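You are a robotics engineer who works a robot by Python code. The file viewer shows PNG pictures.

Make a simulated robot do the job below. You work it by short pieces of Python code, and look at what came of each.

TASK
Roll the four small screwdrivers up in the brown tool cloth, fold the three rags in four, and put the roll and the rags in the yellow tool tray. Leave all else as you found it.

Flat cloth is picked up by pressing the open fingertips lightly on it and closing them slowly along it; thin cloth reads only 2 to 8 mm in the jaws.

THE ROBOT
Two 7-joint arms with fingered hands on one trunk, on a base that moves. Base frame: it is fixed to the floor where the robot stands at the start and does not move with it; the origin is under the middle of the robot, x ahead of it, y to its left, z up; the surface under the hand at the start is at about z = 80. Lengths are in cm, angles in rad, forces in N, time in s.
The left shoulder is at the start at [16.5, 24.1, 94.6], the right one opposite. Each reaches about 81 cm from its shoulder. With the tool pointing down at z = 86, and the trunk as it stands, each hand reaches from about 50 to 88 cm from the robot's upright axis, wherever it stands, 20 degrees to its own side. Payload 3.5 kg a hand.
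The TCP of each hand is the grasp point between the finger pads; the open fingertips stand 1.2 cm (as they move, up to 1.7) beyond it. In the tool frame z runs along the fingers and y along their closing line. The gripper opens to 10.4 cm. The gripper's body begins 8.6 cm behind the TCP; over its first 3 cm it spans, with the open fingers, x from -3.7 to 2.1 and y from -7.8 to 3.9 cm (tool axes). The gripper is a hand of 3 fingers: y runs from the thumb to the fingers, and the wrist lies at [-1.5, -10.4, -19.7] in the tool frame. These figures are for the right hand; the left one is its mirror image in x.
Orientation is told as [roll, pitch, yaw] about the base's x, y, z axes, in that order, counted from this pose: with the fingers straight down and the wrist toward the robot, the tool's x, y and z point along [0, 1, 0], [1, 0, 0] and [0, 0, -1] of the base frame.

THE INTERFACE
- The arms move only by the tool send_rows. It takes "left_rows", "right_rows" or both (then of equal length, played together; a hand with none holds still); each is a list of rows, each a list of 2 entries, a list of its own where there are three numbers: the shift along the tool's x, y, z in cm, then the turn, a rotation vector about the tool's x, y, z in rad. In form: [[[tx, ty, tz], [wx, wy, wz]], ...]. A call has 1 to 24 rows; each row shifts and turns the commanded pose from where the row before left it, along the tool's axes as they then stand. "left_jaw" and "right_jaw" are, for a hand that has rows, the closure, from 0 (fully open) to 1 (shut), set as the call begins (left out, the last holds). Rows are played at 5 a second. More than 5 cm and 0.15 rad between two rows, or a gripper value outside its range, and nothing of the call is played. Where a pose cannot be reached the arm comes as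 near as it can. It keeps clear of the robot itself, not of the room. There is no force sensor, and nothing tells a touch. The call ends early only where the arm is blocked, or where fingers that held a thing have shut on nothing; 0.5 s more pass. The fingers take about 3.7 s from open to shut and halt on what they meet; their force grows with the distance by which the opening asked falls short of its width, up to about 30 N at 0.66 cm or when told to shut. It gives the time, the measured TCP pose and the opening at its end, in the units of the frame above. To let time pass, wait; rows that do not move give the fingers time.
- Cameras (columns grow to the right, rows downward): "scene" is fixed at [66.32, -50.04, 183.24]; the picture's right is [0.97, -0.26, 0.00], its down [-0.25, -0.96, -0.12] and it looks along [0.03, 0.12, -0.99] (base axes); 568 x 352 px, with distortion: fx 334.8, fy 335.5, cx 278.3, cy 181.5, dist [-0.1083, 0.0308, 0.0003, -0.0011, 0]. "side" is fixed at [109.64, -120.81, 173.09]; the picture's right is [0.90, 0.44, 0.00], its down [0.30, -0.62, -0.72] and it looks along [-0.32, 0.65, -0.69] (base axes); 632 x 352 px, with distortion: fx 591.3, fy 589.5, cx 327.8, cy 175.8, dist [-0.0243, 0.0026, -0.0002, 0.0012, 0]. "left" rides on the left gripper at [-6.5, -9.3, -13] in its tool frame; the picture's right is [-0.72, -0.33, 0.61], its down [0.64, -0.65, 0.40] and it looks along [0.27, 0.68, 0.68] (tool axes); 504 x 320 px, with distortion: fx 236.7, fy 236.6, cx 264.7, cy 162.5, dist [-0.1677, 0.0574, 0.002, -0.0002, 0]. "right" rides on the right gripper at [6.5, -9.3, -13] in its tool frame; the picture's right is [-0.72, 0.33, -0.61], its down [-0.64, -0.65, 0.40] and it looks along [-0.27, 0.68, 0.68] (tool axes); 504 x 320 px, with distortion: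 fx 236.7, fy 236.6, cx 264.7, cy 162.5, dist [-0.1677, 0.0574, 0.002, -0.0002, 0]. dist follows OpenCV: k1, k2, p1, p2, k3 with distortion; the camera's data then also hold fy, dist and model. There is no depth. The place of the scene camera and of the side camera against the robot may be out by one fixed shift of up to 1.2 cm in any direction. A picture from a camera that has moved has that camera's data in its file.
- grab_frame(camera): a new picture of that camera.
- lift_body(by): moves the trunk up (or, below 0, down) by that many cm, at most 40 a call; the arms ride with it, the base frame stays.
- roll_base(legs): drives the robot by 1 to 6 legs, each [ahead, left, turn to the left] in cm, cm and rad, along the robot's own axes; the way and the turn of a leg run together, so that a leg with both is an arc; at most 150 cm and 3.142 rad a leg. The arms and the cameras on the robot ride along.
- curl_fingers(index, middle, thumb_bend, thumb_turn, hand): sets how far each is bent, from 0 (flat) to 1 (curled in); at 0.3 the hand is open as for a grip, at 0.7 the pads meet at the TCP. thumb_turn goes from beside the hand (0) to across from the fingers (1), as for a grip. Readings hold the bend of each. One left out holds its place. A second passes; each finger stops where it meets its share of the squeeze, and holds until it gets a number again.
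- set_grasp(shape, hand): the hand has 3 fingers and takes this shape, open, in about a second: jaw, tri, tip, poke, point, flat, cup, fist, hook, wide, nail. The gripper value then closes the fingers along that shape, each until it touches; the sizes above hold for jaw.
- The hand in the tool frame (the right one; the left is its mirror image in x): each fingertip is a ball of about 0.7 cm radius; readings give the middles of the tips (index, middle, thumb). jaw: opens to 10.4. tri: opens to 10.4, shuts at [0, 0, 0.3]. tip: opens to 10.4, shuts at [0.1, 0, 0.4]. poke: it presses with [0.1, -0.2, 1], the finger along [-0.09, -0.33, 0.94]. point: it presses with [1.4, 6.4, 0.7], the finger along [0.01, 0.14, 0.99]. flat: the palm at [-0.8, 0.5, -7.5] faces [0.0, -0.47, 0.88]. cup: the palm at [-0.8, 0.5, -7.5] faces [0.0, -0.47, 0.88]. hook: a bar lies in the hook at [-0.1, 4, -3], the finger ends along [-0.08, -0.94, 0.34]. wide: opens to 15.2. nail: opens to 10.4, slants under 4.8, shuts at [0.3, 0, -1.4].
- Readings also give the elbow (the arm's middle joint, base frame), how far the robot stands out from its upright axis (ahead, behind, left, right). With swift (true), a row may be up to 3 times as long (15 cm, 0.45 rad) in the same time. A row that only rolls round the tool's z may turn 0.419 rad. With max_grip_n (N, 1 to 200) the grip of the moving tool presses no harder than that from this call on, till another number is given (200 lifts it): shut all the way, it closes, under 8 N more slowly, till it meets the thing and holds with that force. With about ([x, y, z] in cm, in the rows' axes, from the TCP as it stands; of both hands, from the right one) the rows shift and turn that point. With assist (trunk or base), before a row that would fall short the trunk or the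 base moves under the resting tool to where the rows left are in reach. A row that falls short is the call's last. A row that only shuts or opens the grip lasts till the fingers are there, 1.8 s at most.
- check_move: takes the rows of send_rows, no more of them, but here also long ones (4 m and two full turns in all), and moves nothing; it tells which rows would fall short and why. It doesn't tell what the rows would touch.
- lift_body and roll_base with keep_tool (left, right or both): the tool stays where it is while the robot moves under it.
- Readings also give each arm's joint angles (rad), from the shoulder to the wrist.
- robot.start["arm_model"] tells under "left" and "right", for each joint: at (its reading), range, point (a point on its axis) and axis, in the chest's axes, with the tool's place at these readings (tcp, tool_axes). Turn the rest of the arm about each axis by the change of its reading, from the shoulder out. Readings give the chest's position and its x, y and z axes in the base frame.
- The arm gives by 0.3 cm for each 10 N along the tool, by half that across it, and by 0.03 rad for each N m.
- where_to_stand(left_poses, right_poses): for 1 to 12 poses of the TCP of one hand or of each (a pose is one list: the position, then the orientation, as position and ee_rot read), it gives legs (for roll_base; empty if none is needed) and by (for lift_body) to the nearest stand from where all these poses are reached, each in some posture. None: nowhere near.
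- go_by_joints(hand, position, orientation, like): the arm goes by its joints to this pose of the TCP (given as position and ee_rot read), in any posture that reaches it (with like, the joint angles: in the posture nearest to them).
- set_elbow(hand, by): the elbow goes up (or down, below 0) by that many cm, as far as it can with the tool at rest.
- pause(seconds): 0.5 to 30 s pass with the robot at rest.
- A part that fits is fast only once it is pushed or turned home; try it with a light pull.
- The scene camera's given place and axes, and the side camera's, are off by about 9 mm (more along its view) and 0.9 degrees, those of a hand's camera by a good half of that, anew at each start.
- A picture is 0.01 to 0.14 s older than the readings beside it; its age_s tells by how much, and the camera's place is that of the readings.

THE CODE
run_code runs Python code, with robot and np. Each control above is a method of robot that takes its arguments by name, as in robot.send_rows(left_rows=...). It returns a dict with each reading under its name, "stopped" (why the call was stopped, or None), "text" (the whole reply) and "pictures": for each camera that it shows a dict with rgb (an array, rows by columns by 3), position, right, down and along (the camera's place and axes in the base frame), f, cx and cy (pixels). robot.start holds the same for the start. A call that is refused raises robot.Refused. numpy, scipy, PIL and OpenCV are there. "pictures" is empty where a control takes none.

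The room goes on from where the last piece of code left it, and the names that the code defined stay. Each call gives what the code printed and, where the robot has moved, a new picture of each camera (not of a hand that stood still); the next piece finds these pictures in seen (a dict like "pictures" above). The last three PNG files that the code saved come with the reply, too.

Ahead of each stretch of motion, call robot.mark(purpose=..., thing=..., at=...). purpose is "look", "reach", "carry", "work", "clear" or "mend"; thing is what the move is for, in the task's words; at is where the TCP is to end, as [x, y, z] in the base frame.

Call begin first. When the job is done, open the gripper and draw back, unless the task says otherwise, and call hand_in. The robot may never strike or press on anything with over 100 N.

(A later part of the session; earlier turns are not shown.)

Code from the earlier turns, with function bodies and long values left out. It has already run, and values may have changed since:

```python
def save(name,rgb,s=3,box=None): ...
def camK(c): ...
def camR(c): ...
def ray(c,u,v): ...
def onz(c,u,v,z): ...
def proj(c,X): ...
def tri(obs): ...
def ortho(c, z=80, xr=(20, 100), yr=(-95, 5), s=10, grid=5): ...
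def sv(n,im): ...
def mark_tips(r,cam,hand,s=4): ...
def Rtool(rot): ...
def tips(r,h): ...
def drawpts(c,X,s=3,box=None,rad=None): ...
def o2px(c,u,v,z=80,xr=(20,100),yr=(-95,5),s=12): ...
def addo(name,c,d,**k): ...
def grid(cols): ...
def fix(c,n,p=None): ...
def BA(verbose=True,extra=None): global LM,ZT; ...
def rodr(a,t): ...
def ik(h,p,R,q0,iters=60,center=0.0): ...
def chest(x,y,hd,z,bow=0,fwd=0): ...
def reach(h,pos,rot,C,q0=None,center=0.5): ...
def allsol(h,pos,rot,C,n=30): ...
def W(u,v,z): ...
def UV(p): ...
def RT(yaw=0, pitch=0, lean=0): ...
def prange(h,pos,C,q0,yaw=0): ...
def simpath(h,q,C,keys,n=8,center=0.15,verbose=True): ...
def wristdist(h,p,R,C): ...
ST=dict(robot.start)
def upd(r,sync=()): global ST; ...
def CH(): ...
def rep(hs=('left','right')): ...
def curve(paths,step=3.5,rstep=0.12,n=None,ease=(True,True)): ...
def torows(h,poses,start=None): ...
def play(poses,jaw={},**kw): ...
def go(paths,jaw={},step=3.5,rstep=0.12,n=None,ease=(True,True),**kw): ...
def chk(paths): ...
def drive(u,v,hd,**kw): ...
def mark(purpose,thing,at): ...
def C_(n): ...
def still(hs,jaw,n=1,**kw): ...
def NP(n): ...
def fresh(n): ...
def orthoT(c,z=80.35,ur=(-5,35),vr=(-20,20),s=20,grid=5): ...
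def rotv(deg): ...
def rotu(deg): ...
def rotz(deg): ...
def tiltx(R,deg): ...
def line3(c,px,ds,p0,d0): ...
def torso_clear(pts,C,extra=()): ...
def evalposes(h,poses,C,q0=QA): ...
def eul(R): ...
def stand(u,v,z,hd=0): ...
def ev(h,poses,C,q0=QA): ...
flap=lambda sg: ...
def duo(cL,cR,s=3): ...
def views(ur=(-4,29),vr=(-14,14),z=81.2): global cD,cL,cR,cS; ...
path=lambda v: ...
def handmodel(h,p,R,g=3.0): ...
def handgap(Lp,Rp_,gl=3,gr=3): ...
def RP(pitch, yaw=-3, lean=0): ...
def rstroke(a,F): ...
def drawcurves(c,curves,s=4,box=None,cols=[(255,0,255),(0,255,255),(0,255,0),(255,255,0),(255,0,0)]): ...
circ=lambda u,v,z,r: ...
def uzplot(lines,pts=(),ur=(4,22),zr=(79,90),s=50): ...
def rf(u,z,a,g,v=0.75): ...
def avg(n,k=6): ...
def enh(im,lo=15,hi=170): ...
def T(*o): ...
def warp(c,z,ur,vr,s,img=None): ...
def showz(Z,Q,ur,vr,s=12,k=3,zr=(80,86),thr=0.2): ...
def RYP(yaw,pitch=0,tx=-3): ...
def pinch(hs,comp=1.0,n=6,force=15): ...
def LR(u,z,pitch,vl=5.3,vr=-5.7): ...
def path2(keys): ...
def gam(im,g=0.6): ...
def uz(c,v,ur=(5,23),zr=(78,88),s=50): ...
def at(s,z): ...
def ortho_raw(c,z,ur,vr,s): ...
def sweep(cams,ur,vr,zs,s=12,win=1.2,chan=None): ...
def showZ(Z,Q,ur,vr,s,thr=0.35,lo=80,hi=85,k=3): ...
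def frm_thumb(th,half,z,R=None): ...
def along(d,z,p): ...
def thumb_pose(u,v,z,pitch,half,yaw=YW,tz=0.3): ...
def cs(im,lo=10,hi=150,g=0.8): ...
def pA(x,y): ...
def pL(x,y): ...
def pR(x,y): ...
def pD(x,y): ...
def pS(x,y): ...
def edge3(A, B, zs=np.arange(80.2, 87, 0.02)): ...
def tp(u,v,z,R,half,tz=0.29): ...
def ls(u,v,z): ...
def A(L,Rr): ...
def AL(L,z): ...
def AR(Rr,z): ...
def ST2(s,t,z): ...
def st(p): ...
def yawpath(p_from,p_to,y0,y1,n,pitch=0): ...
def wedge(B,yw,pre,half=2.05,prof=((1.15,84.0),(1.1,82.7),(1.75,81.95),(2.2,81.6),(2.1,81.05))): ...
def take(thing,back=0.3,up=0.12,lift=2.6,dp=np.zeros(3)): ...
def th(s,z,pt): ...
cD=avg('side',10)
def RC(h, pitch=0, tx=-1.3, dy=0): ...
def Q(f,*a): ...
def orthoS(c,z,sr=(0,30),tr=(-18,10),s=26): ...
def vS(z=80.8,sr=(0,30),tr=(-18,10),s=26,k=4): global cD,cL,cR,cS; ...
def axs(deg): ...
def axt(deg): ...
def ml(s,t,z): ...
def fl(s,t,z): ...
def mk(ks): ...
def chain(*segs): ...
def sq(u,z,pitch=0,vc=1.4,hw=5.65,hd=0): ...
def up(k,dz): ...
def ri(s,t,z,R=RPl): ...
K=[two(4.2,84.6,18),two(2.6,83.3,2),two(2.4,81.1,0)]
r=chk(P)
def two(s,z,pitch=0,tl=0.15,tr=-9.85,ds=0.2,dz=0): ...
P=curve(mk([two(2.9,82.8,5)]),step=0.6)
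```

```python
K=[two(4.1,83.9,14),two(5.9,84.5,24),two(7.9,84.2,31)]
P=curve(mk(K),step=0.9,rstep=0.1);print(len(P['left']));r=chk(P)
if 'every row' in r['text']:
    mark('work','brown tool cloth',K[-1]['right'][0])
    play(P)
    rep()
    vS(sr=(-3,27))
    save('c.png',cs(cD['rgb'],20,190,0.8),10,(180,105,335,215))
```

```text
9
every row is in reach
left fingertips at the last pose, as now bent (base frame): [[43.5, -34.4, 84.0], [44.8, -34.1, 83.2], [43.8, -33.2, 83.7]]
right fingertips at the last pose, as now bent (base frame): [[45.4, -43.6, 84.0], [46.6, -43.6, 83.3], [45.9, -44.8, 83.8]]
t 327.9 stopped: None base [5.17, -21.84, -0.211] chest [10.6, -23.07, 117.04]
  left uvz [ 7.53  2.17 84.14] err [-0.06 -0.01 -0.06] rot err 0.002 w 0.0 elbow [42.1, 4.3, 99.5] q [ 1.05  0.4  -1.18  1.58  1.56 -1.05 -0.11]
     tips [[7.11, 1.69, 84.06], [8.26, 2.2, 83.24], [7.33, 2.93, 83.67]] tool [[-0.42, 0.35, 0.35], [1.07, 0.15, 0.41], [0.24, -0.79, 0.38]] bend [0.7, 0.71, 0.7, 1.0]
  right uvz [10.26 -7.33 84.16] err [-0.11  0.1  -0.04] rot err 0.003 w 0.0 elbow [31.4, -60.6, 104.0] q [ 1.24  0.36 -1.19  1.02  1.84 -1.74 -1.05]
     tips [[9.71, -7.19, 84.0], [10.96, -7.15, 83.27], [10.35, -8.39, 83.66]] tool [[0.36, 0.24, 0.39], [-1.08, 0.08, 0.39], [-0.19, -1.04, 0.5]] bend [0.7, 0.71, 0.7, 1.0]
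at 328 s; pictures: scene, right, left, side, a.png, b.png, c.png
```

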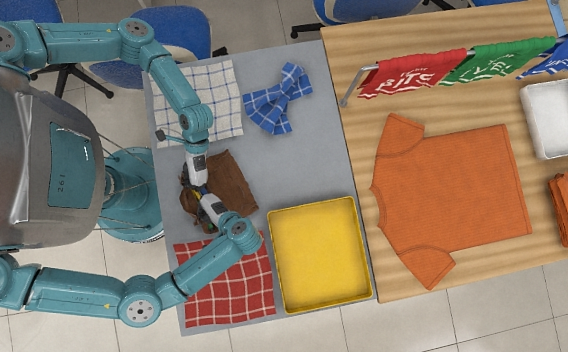

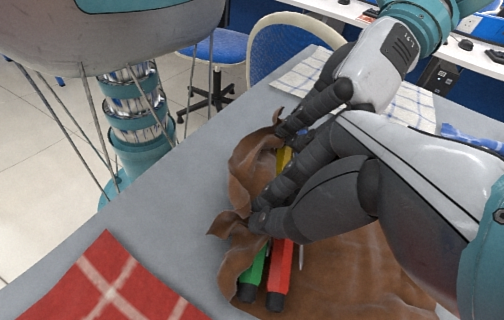

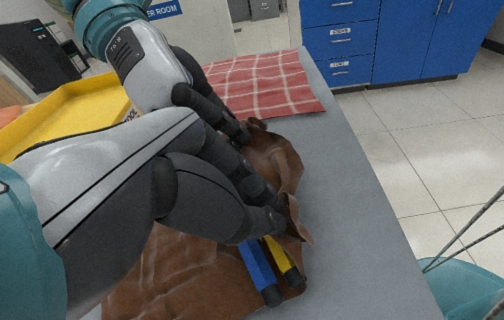

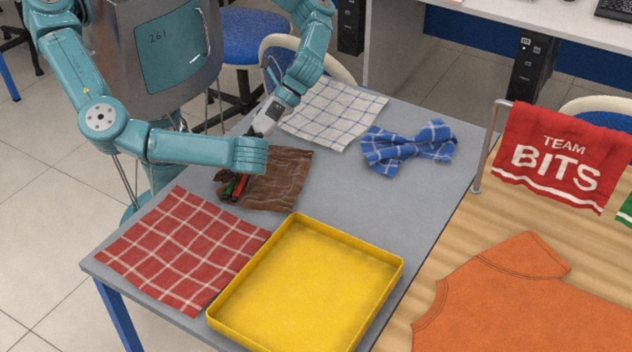

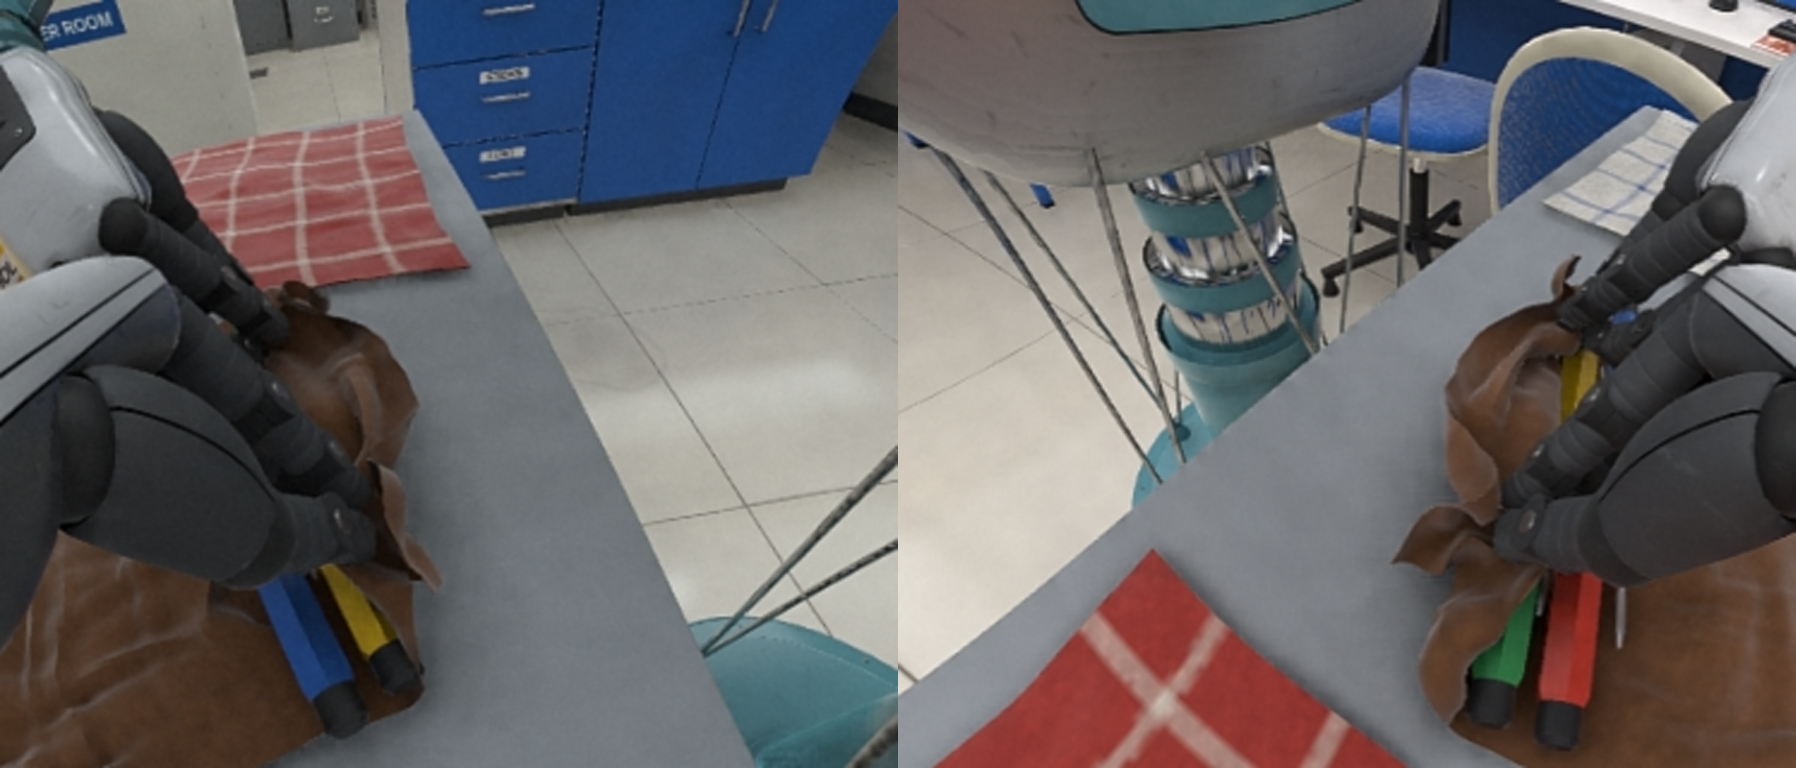

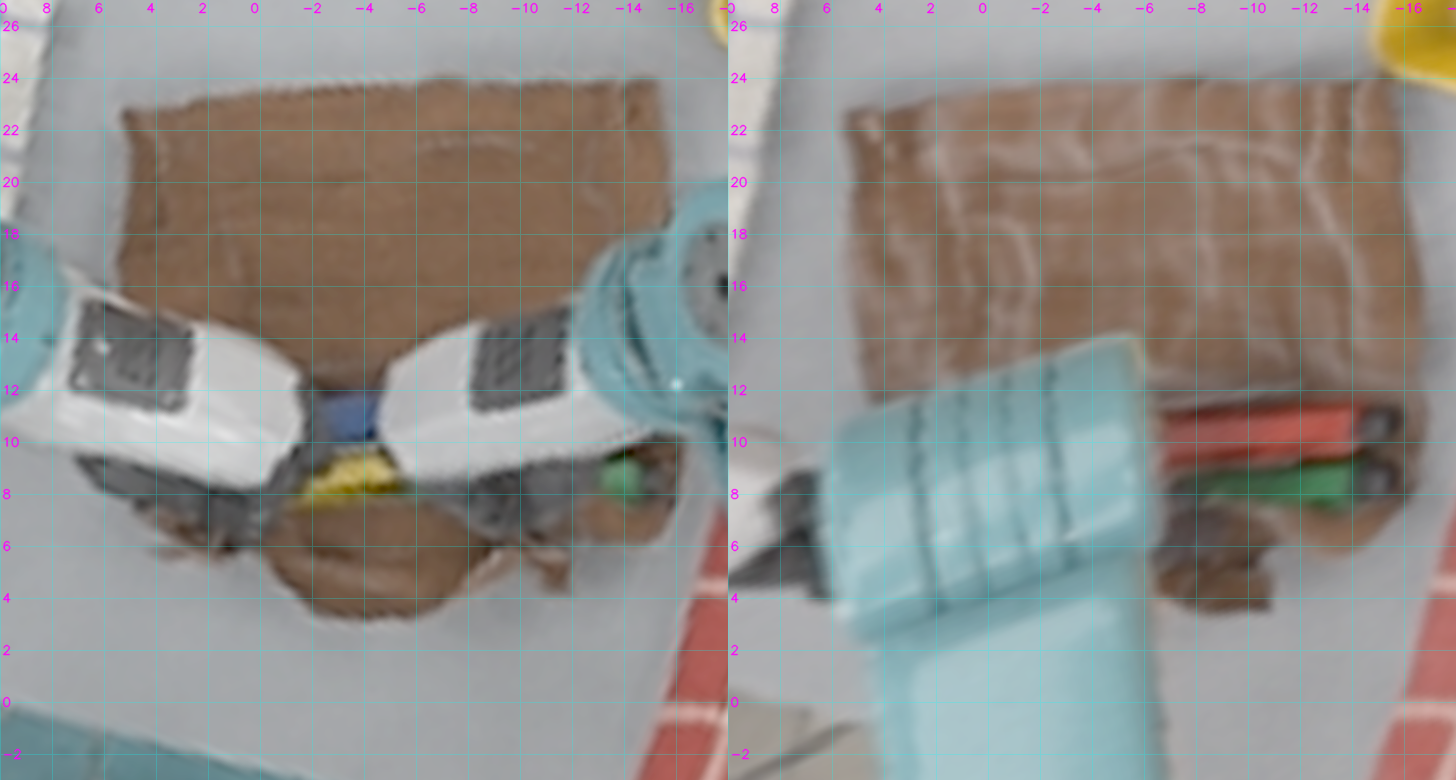

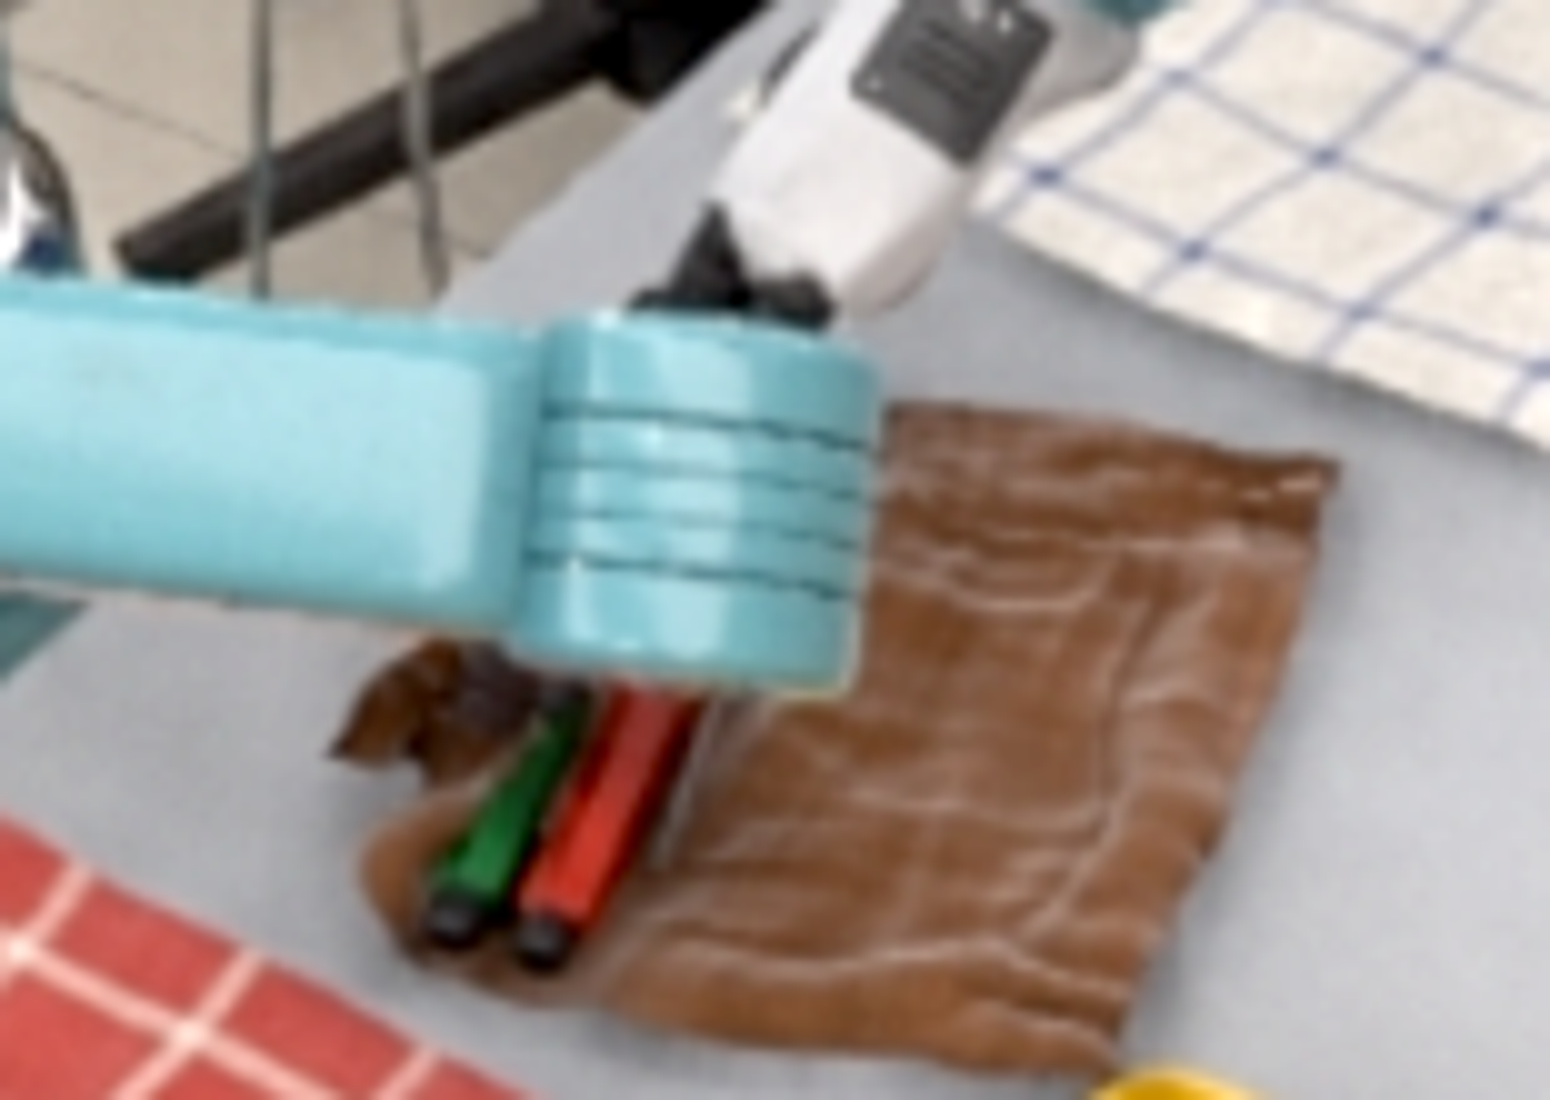

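```python
rep(('left','right'))
vS(82,(-2,28),(-20,10))
```

```text
t 327.9 stopped: None base [5.17, -21.84, -0.211] chest [10.6, -23.07, 117.04]
  left uvz [ 7.53  2.17 84.14] err [-0.06 -0.01 -0.06] rot err 0.002 w 0.0 elbow [42.1, 4.3, 99.5] q [ 1.05  0.4  -1.18  1.58  1.56 -1.05 -0.11]
     tips [[7.11, 1.69, 84.06], [8.26, 2.2, 83.24], [7.33, 2.93, 83.67]] tool [[-0.42, 0.35, 0.35], [1.07, 0.15, 0.41], [0.24, -0.79, 0.38]] bend [0.7, 0.71, 0.7, 1.0]
  right uvz [10.26 -7.33 84.16] err [-0.11  0.1  -0.04] rot err 0.003 w 0.0 elbow [31.4, -60.6, 104.0] q [ 1.24  0.36 -1.19  1.02  1.84 -1.74 -1.05]
     tips [[9.71, -7.19, 84.0], [10.96, -7.15, 83.27], [10.35, -8.39, 83.66]] tool [[0.36, 0.24, 0.39], [-1.08, 0.08, 0.39], [-0.19, -1.04, 0.5]] bend [0.7, 0.71, 0.7, 1.0]
at 328 s; pictures: a.png, b.png, c.png
```

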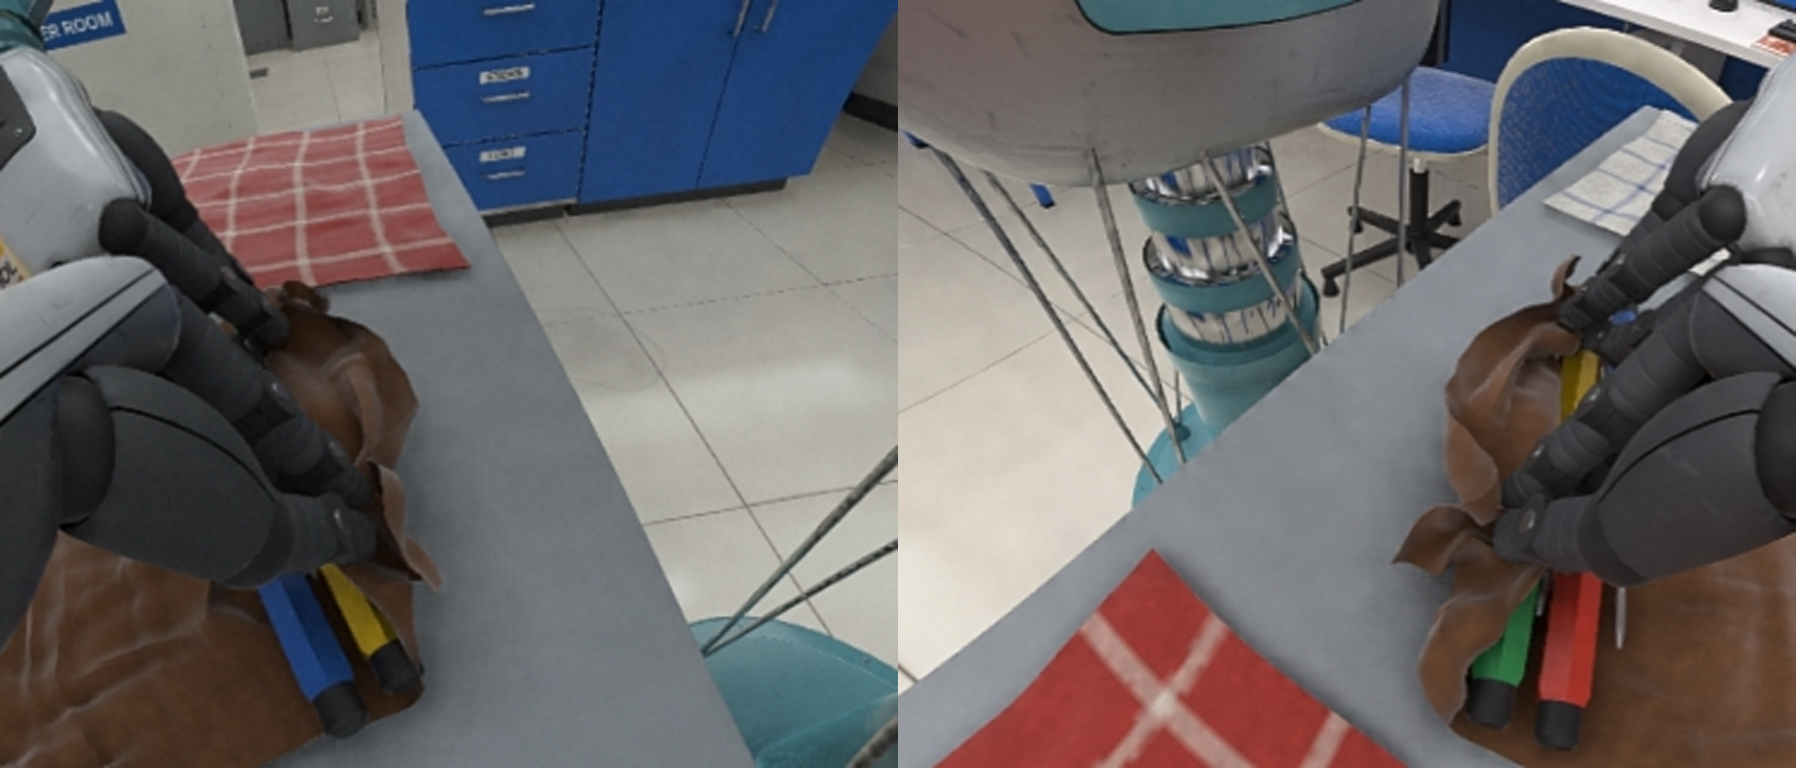

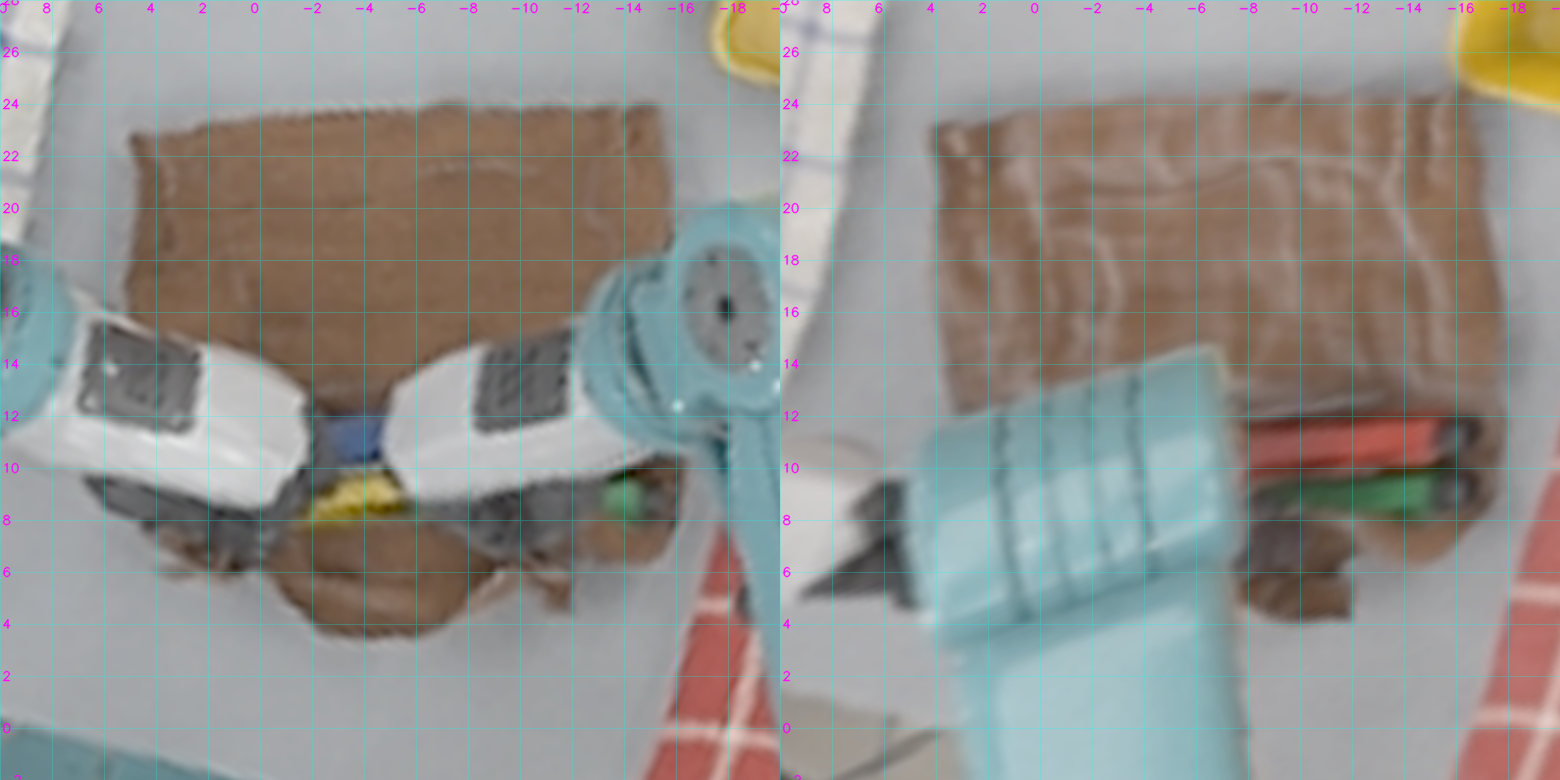

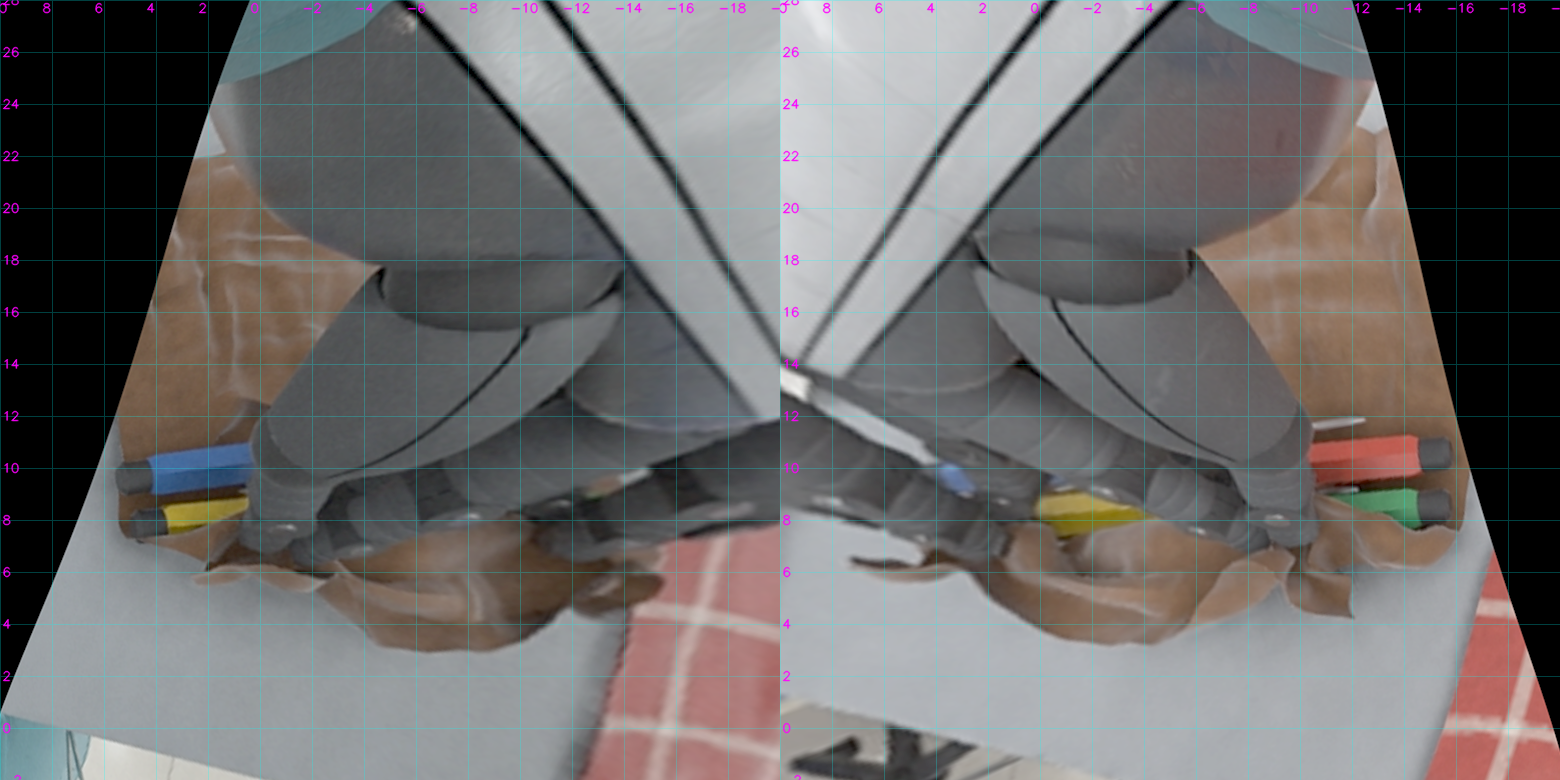

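```python
k=two(9.9,84.1,31,tl=1.3,tr=-11.0)
P=curve(mk([k]),step=0.8)
print(chk(P)['text'][:200])
mark('work','brown tool cloth',k['right'][0])
play(P)
rep()
vS(82,(-2,28),(-20,10))
```

```text
every row is in reach
left fingertips at the last pose, as now bent (base frame): [[45.3, -33.0, 83.9], [46.5, -32.6, 83.1], [45.6, -31.8, 83.6]]
right fingertips at the last pose, as now bent (base frame): [[47.6, -44.4, 83.9], [48.8, -44.4, 83.2], [48.1, -45.6, 83.7]]
every row is in reach
left fingertips at the last pose, as now bent (base frame): [[45.3, -33.0, 83.9], [46.5, -32.6, 83.1], [45.6, -31.8, 83.6]]
right fingertips at the last pose, as now bent (base f
t 329.4 stopped: None base [5.17, -21.84, -0.211] chest [10.6, -23.08, 117.04]
  left uvz [ 9.15  3.77 84.05] err [-0.08 -0.04 -0.05] rot err 0.002 w 0.0 elbow [42.1, 4.9, 99.7] q [ 1.05  0.42 -1.15  1.54  1.61 -1.08 -0.18]
     tips [[8.72, 3.29, 83.97], [9.89, 3.71, 83.06], [8.94, 4.53, 83.58]] tool [[-0.42, 0.35, 0.35], [1.11, 0.24, 0.49], [0.24, -0.79, 0.38]] bend [0.7, 0.71, 0.7, 1.0]
  right uvz [12.52 -7.95 84.06] err [-0.07  0.07 -0.04] rot err 0.002 w 0.0 elbow [33.0, -58.4, 105.0] q [ 1.29  0.28 -1.19  0.81  1.82 -1.78 -1.16]
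     tips [[11.98, -7.8, 83.9], [13.23, -7.74, 83.06], [12.61, -9.0, 83.56]] tool [[0.36, 0.24, 0.39], [-1.14, 0.11, 0.48], [-0.19, -1.04, 0.5]] bend [0.7, 0.71, 0.7, 1.0]
at 329 s; pictures: scene, right, left, side, a.png, b.png, c.png
```

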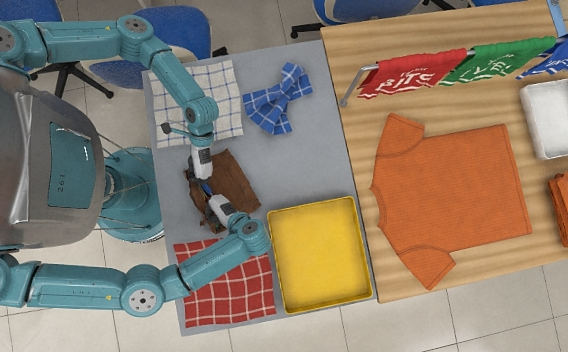

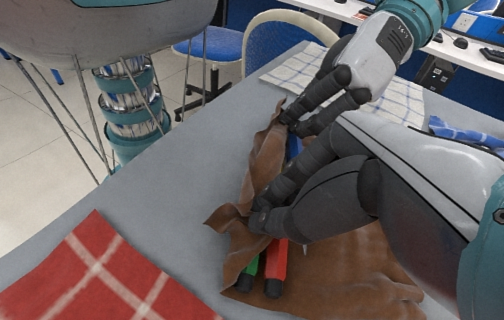

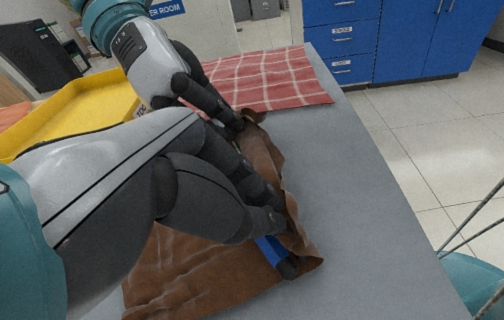

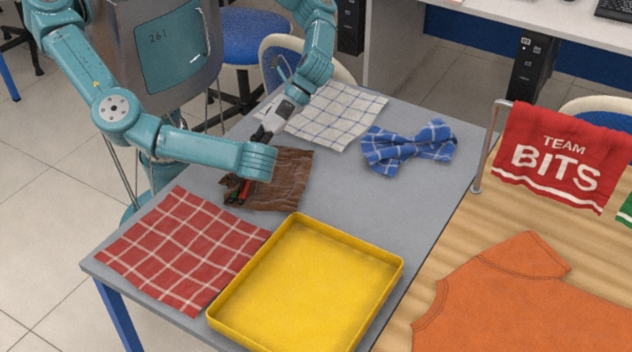

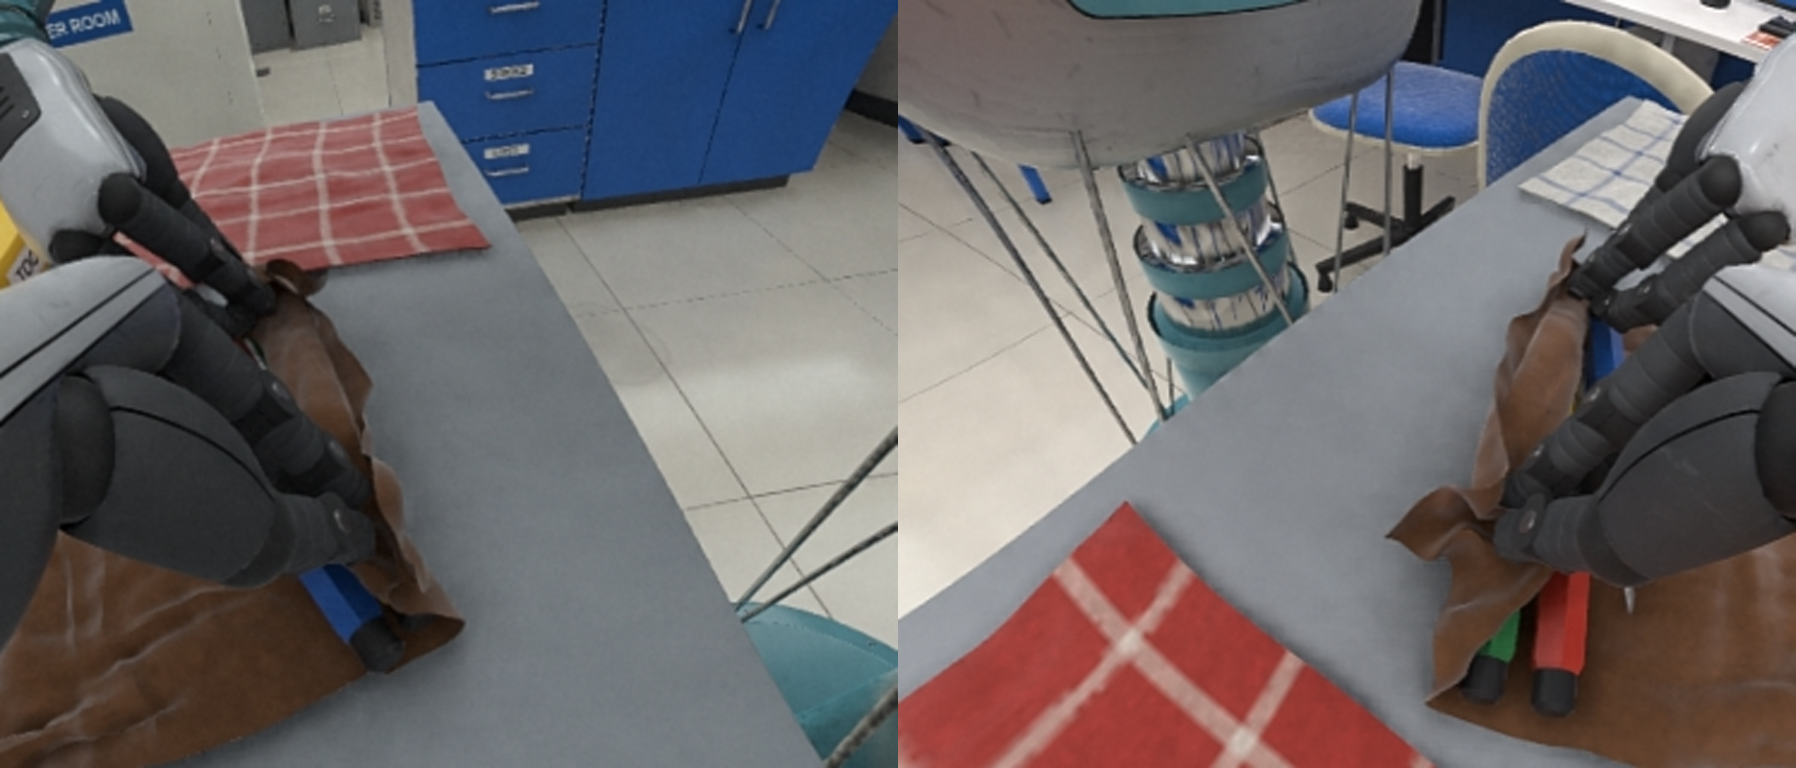

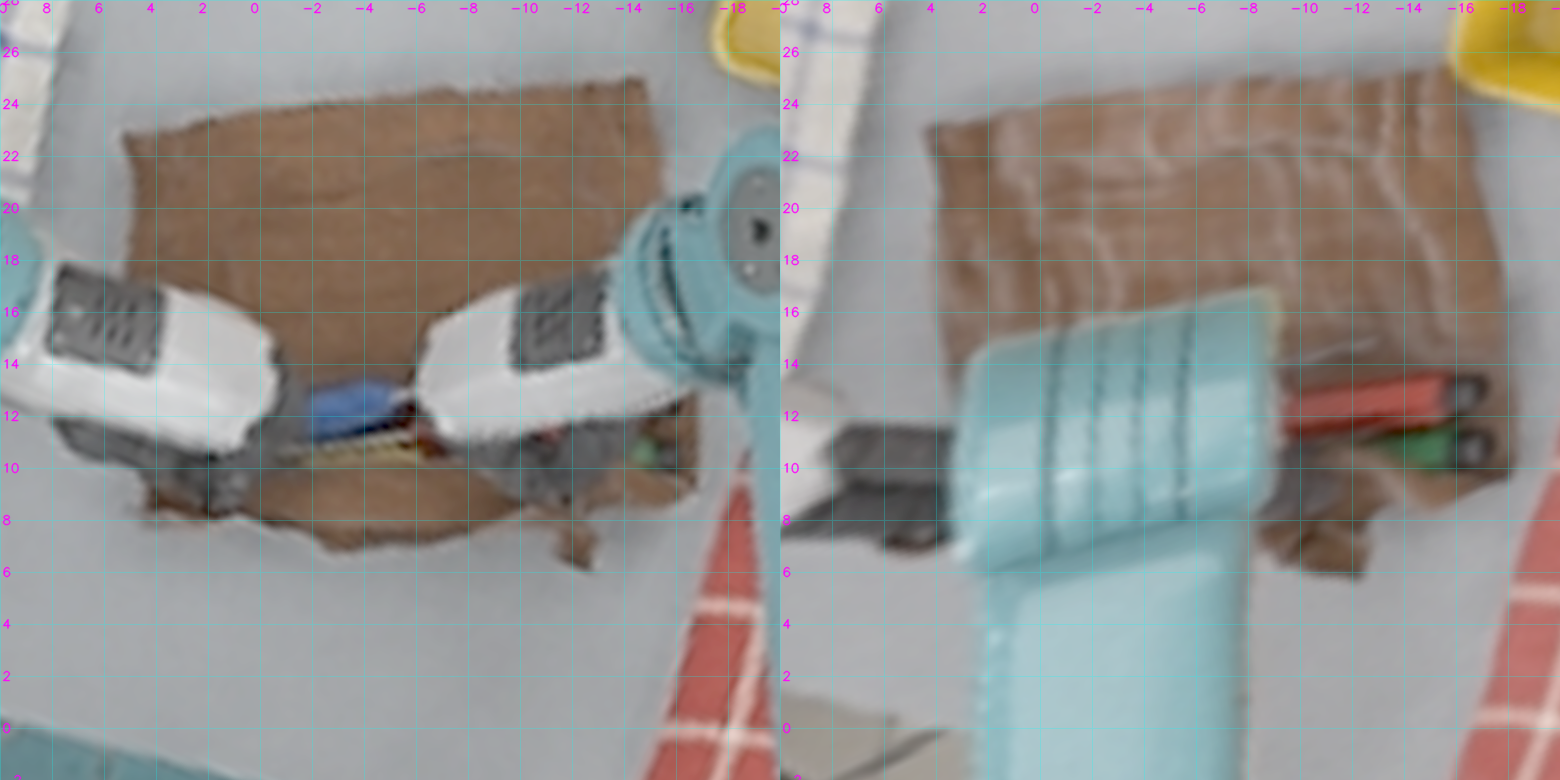

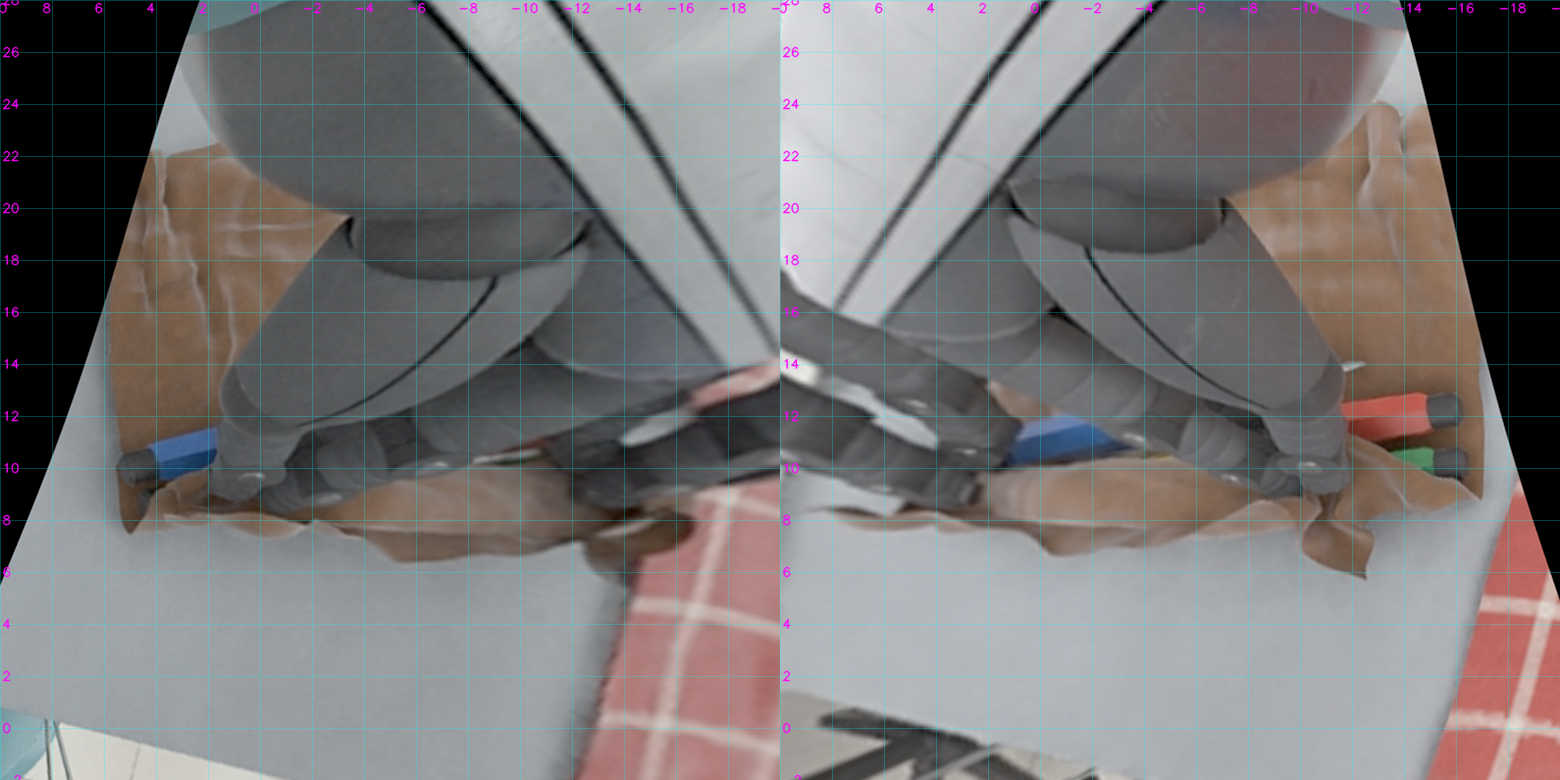

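```python
R0=RC('left',31)
mark('work','brown tool cloth',ST2(10.5,4,88.5))
P1={'left':[(ST2(9.9,1.3+0.25*i,84.1),R0) for i in (1,2,3)]}
play(P1,{'left':0.6})
P=curve({'left':[(ST2(11.2,2.4,85.5),RC('left',30)),(ST2(10.8,3.4,88.8),RC('left',27))]},step=1.8)
play(P)
rep()
vS(82,(-2,28),(-20,10))
```

```text
t 332.1 stopped: None base [5.17, -21.84, -0.211] chest [10.6, -23.07, 117.04]
  left uvz [ 9.54  6.03 88.79] err [-0.01 -0.05 -0.01] rot err 0.002 w 4.12 elbow [43.0, 7.3, 102.0] q [ 1.12  0.51 -1.11  1.7   1.58 -1.14 -0.07]
     tips [[9.62, 3.15, 88.69], [11.13, 3.5, 88.01], [8.65, 8.81, 88.49]] tool [[-0.56, 2.79, 0.45], [1.13, 2.85, 0.36], [0.01, -2.92, 0.27]] bend [0.54, 0.54, 0.55, 1.0]
  right uvz [12.52 -7.95 84.06] err [-0.07  0.07 -0.04] rot err 0.003 w 0.0 elbow [33.0, -58.4, 105.0] q [ 1.29  0.28 -1.19  0.81  1.82 -1.78 -1.16]
     tips [[11.98, -7.8, 83.9], [13.23, -7.74, 83.06], [12.61, -9.0, 83.56]] tool [[0.36, 0.24, 0.39], [-1.14, 0.11, 0.48], [-0.19, -1.04, 0.5]] bend [0.7, 0.71, 0.7, 1.0]
at 332 s; pictures: scene, left, side, a.png, b.png, c.png
```

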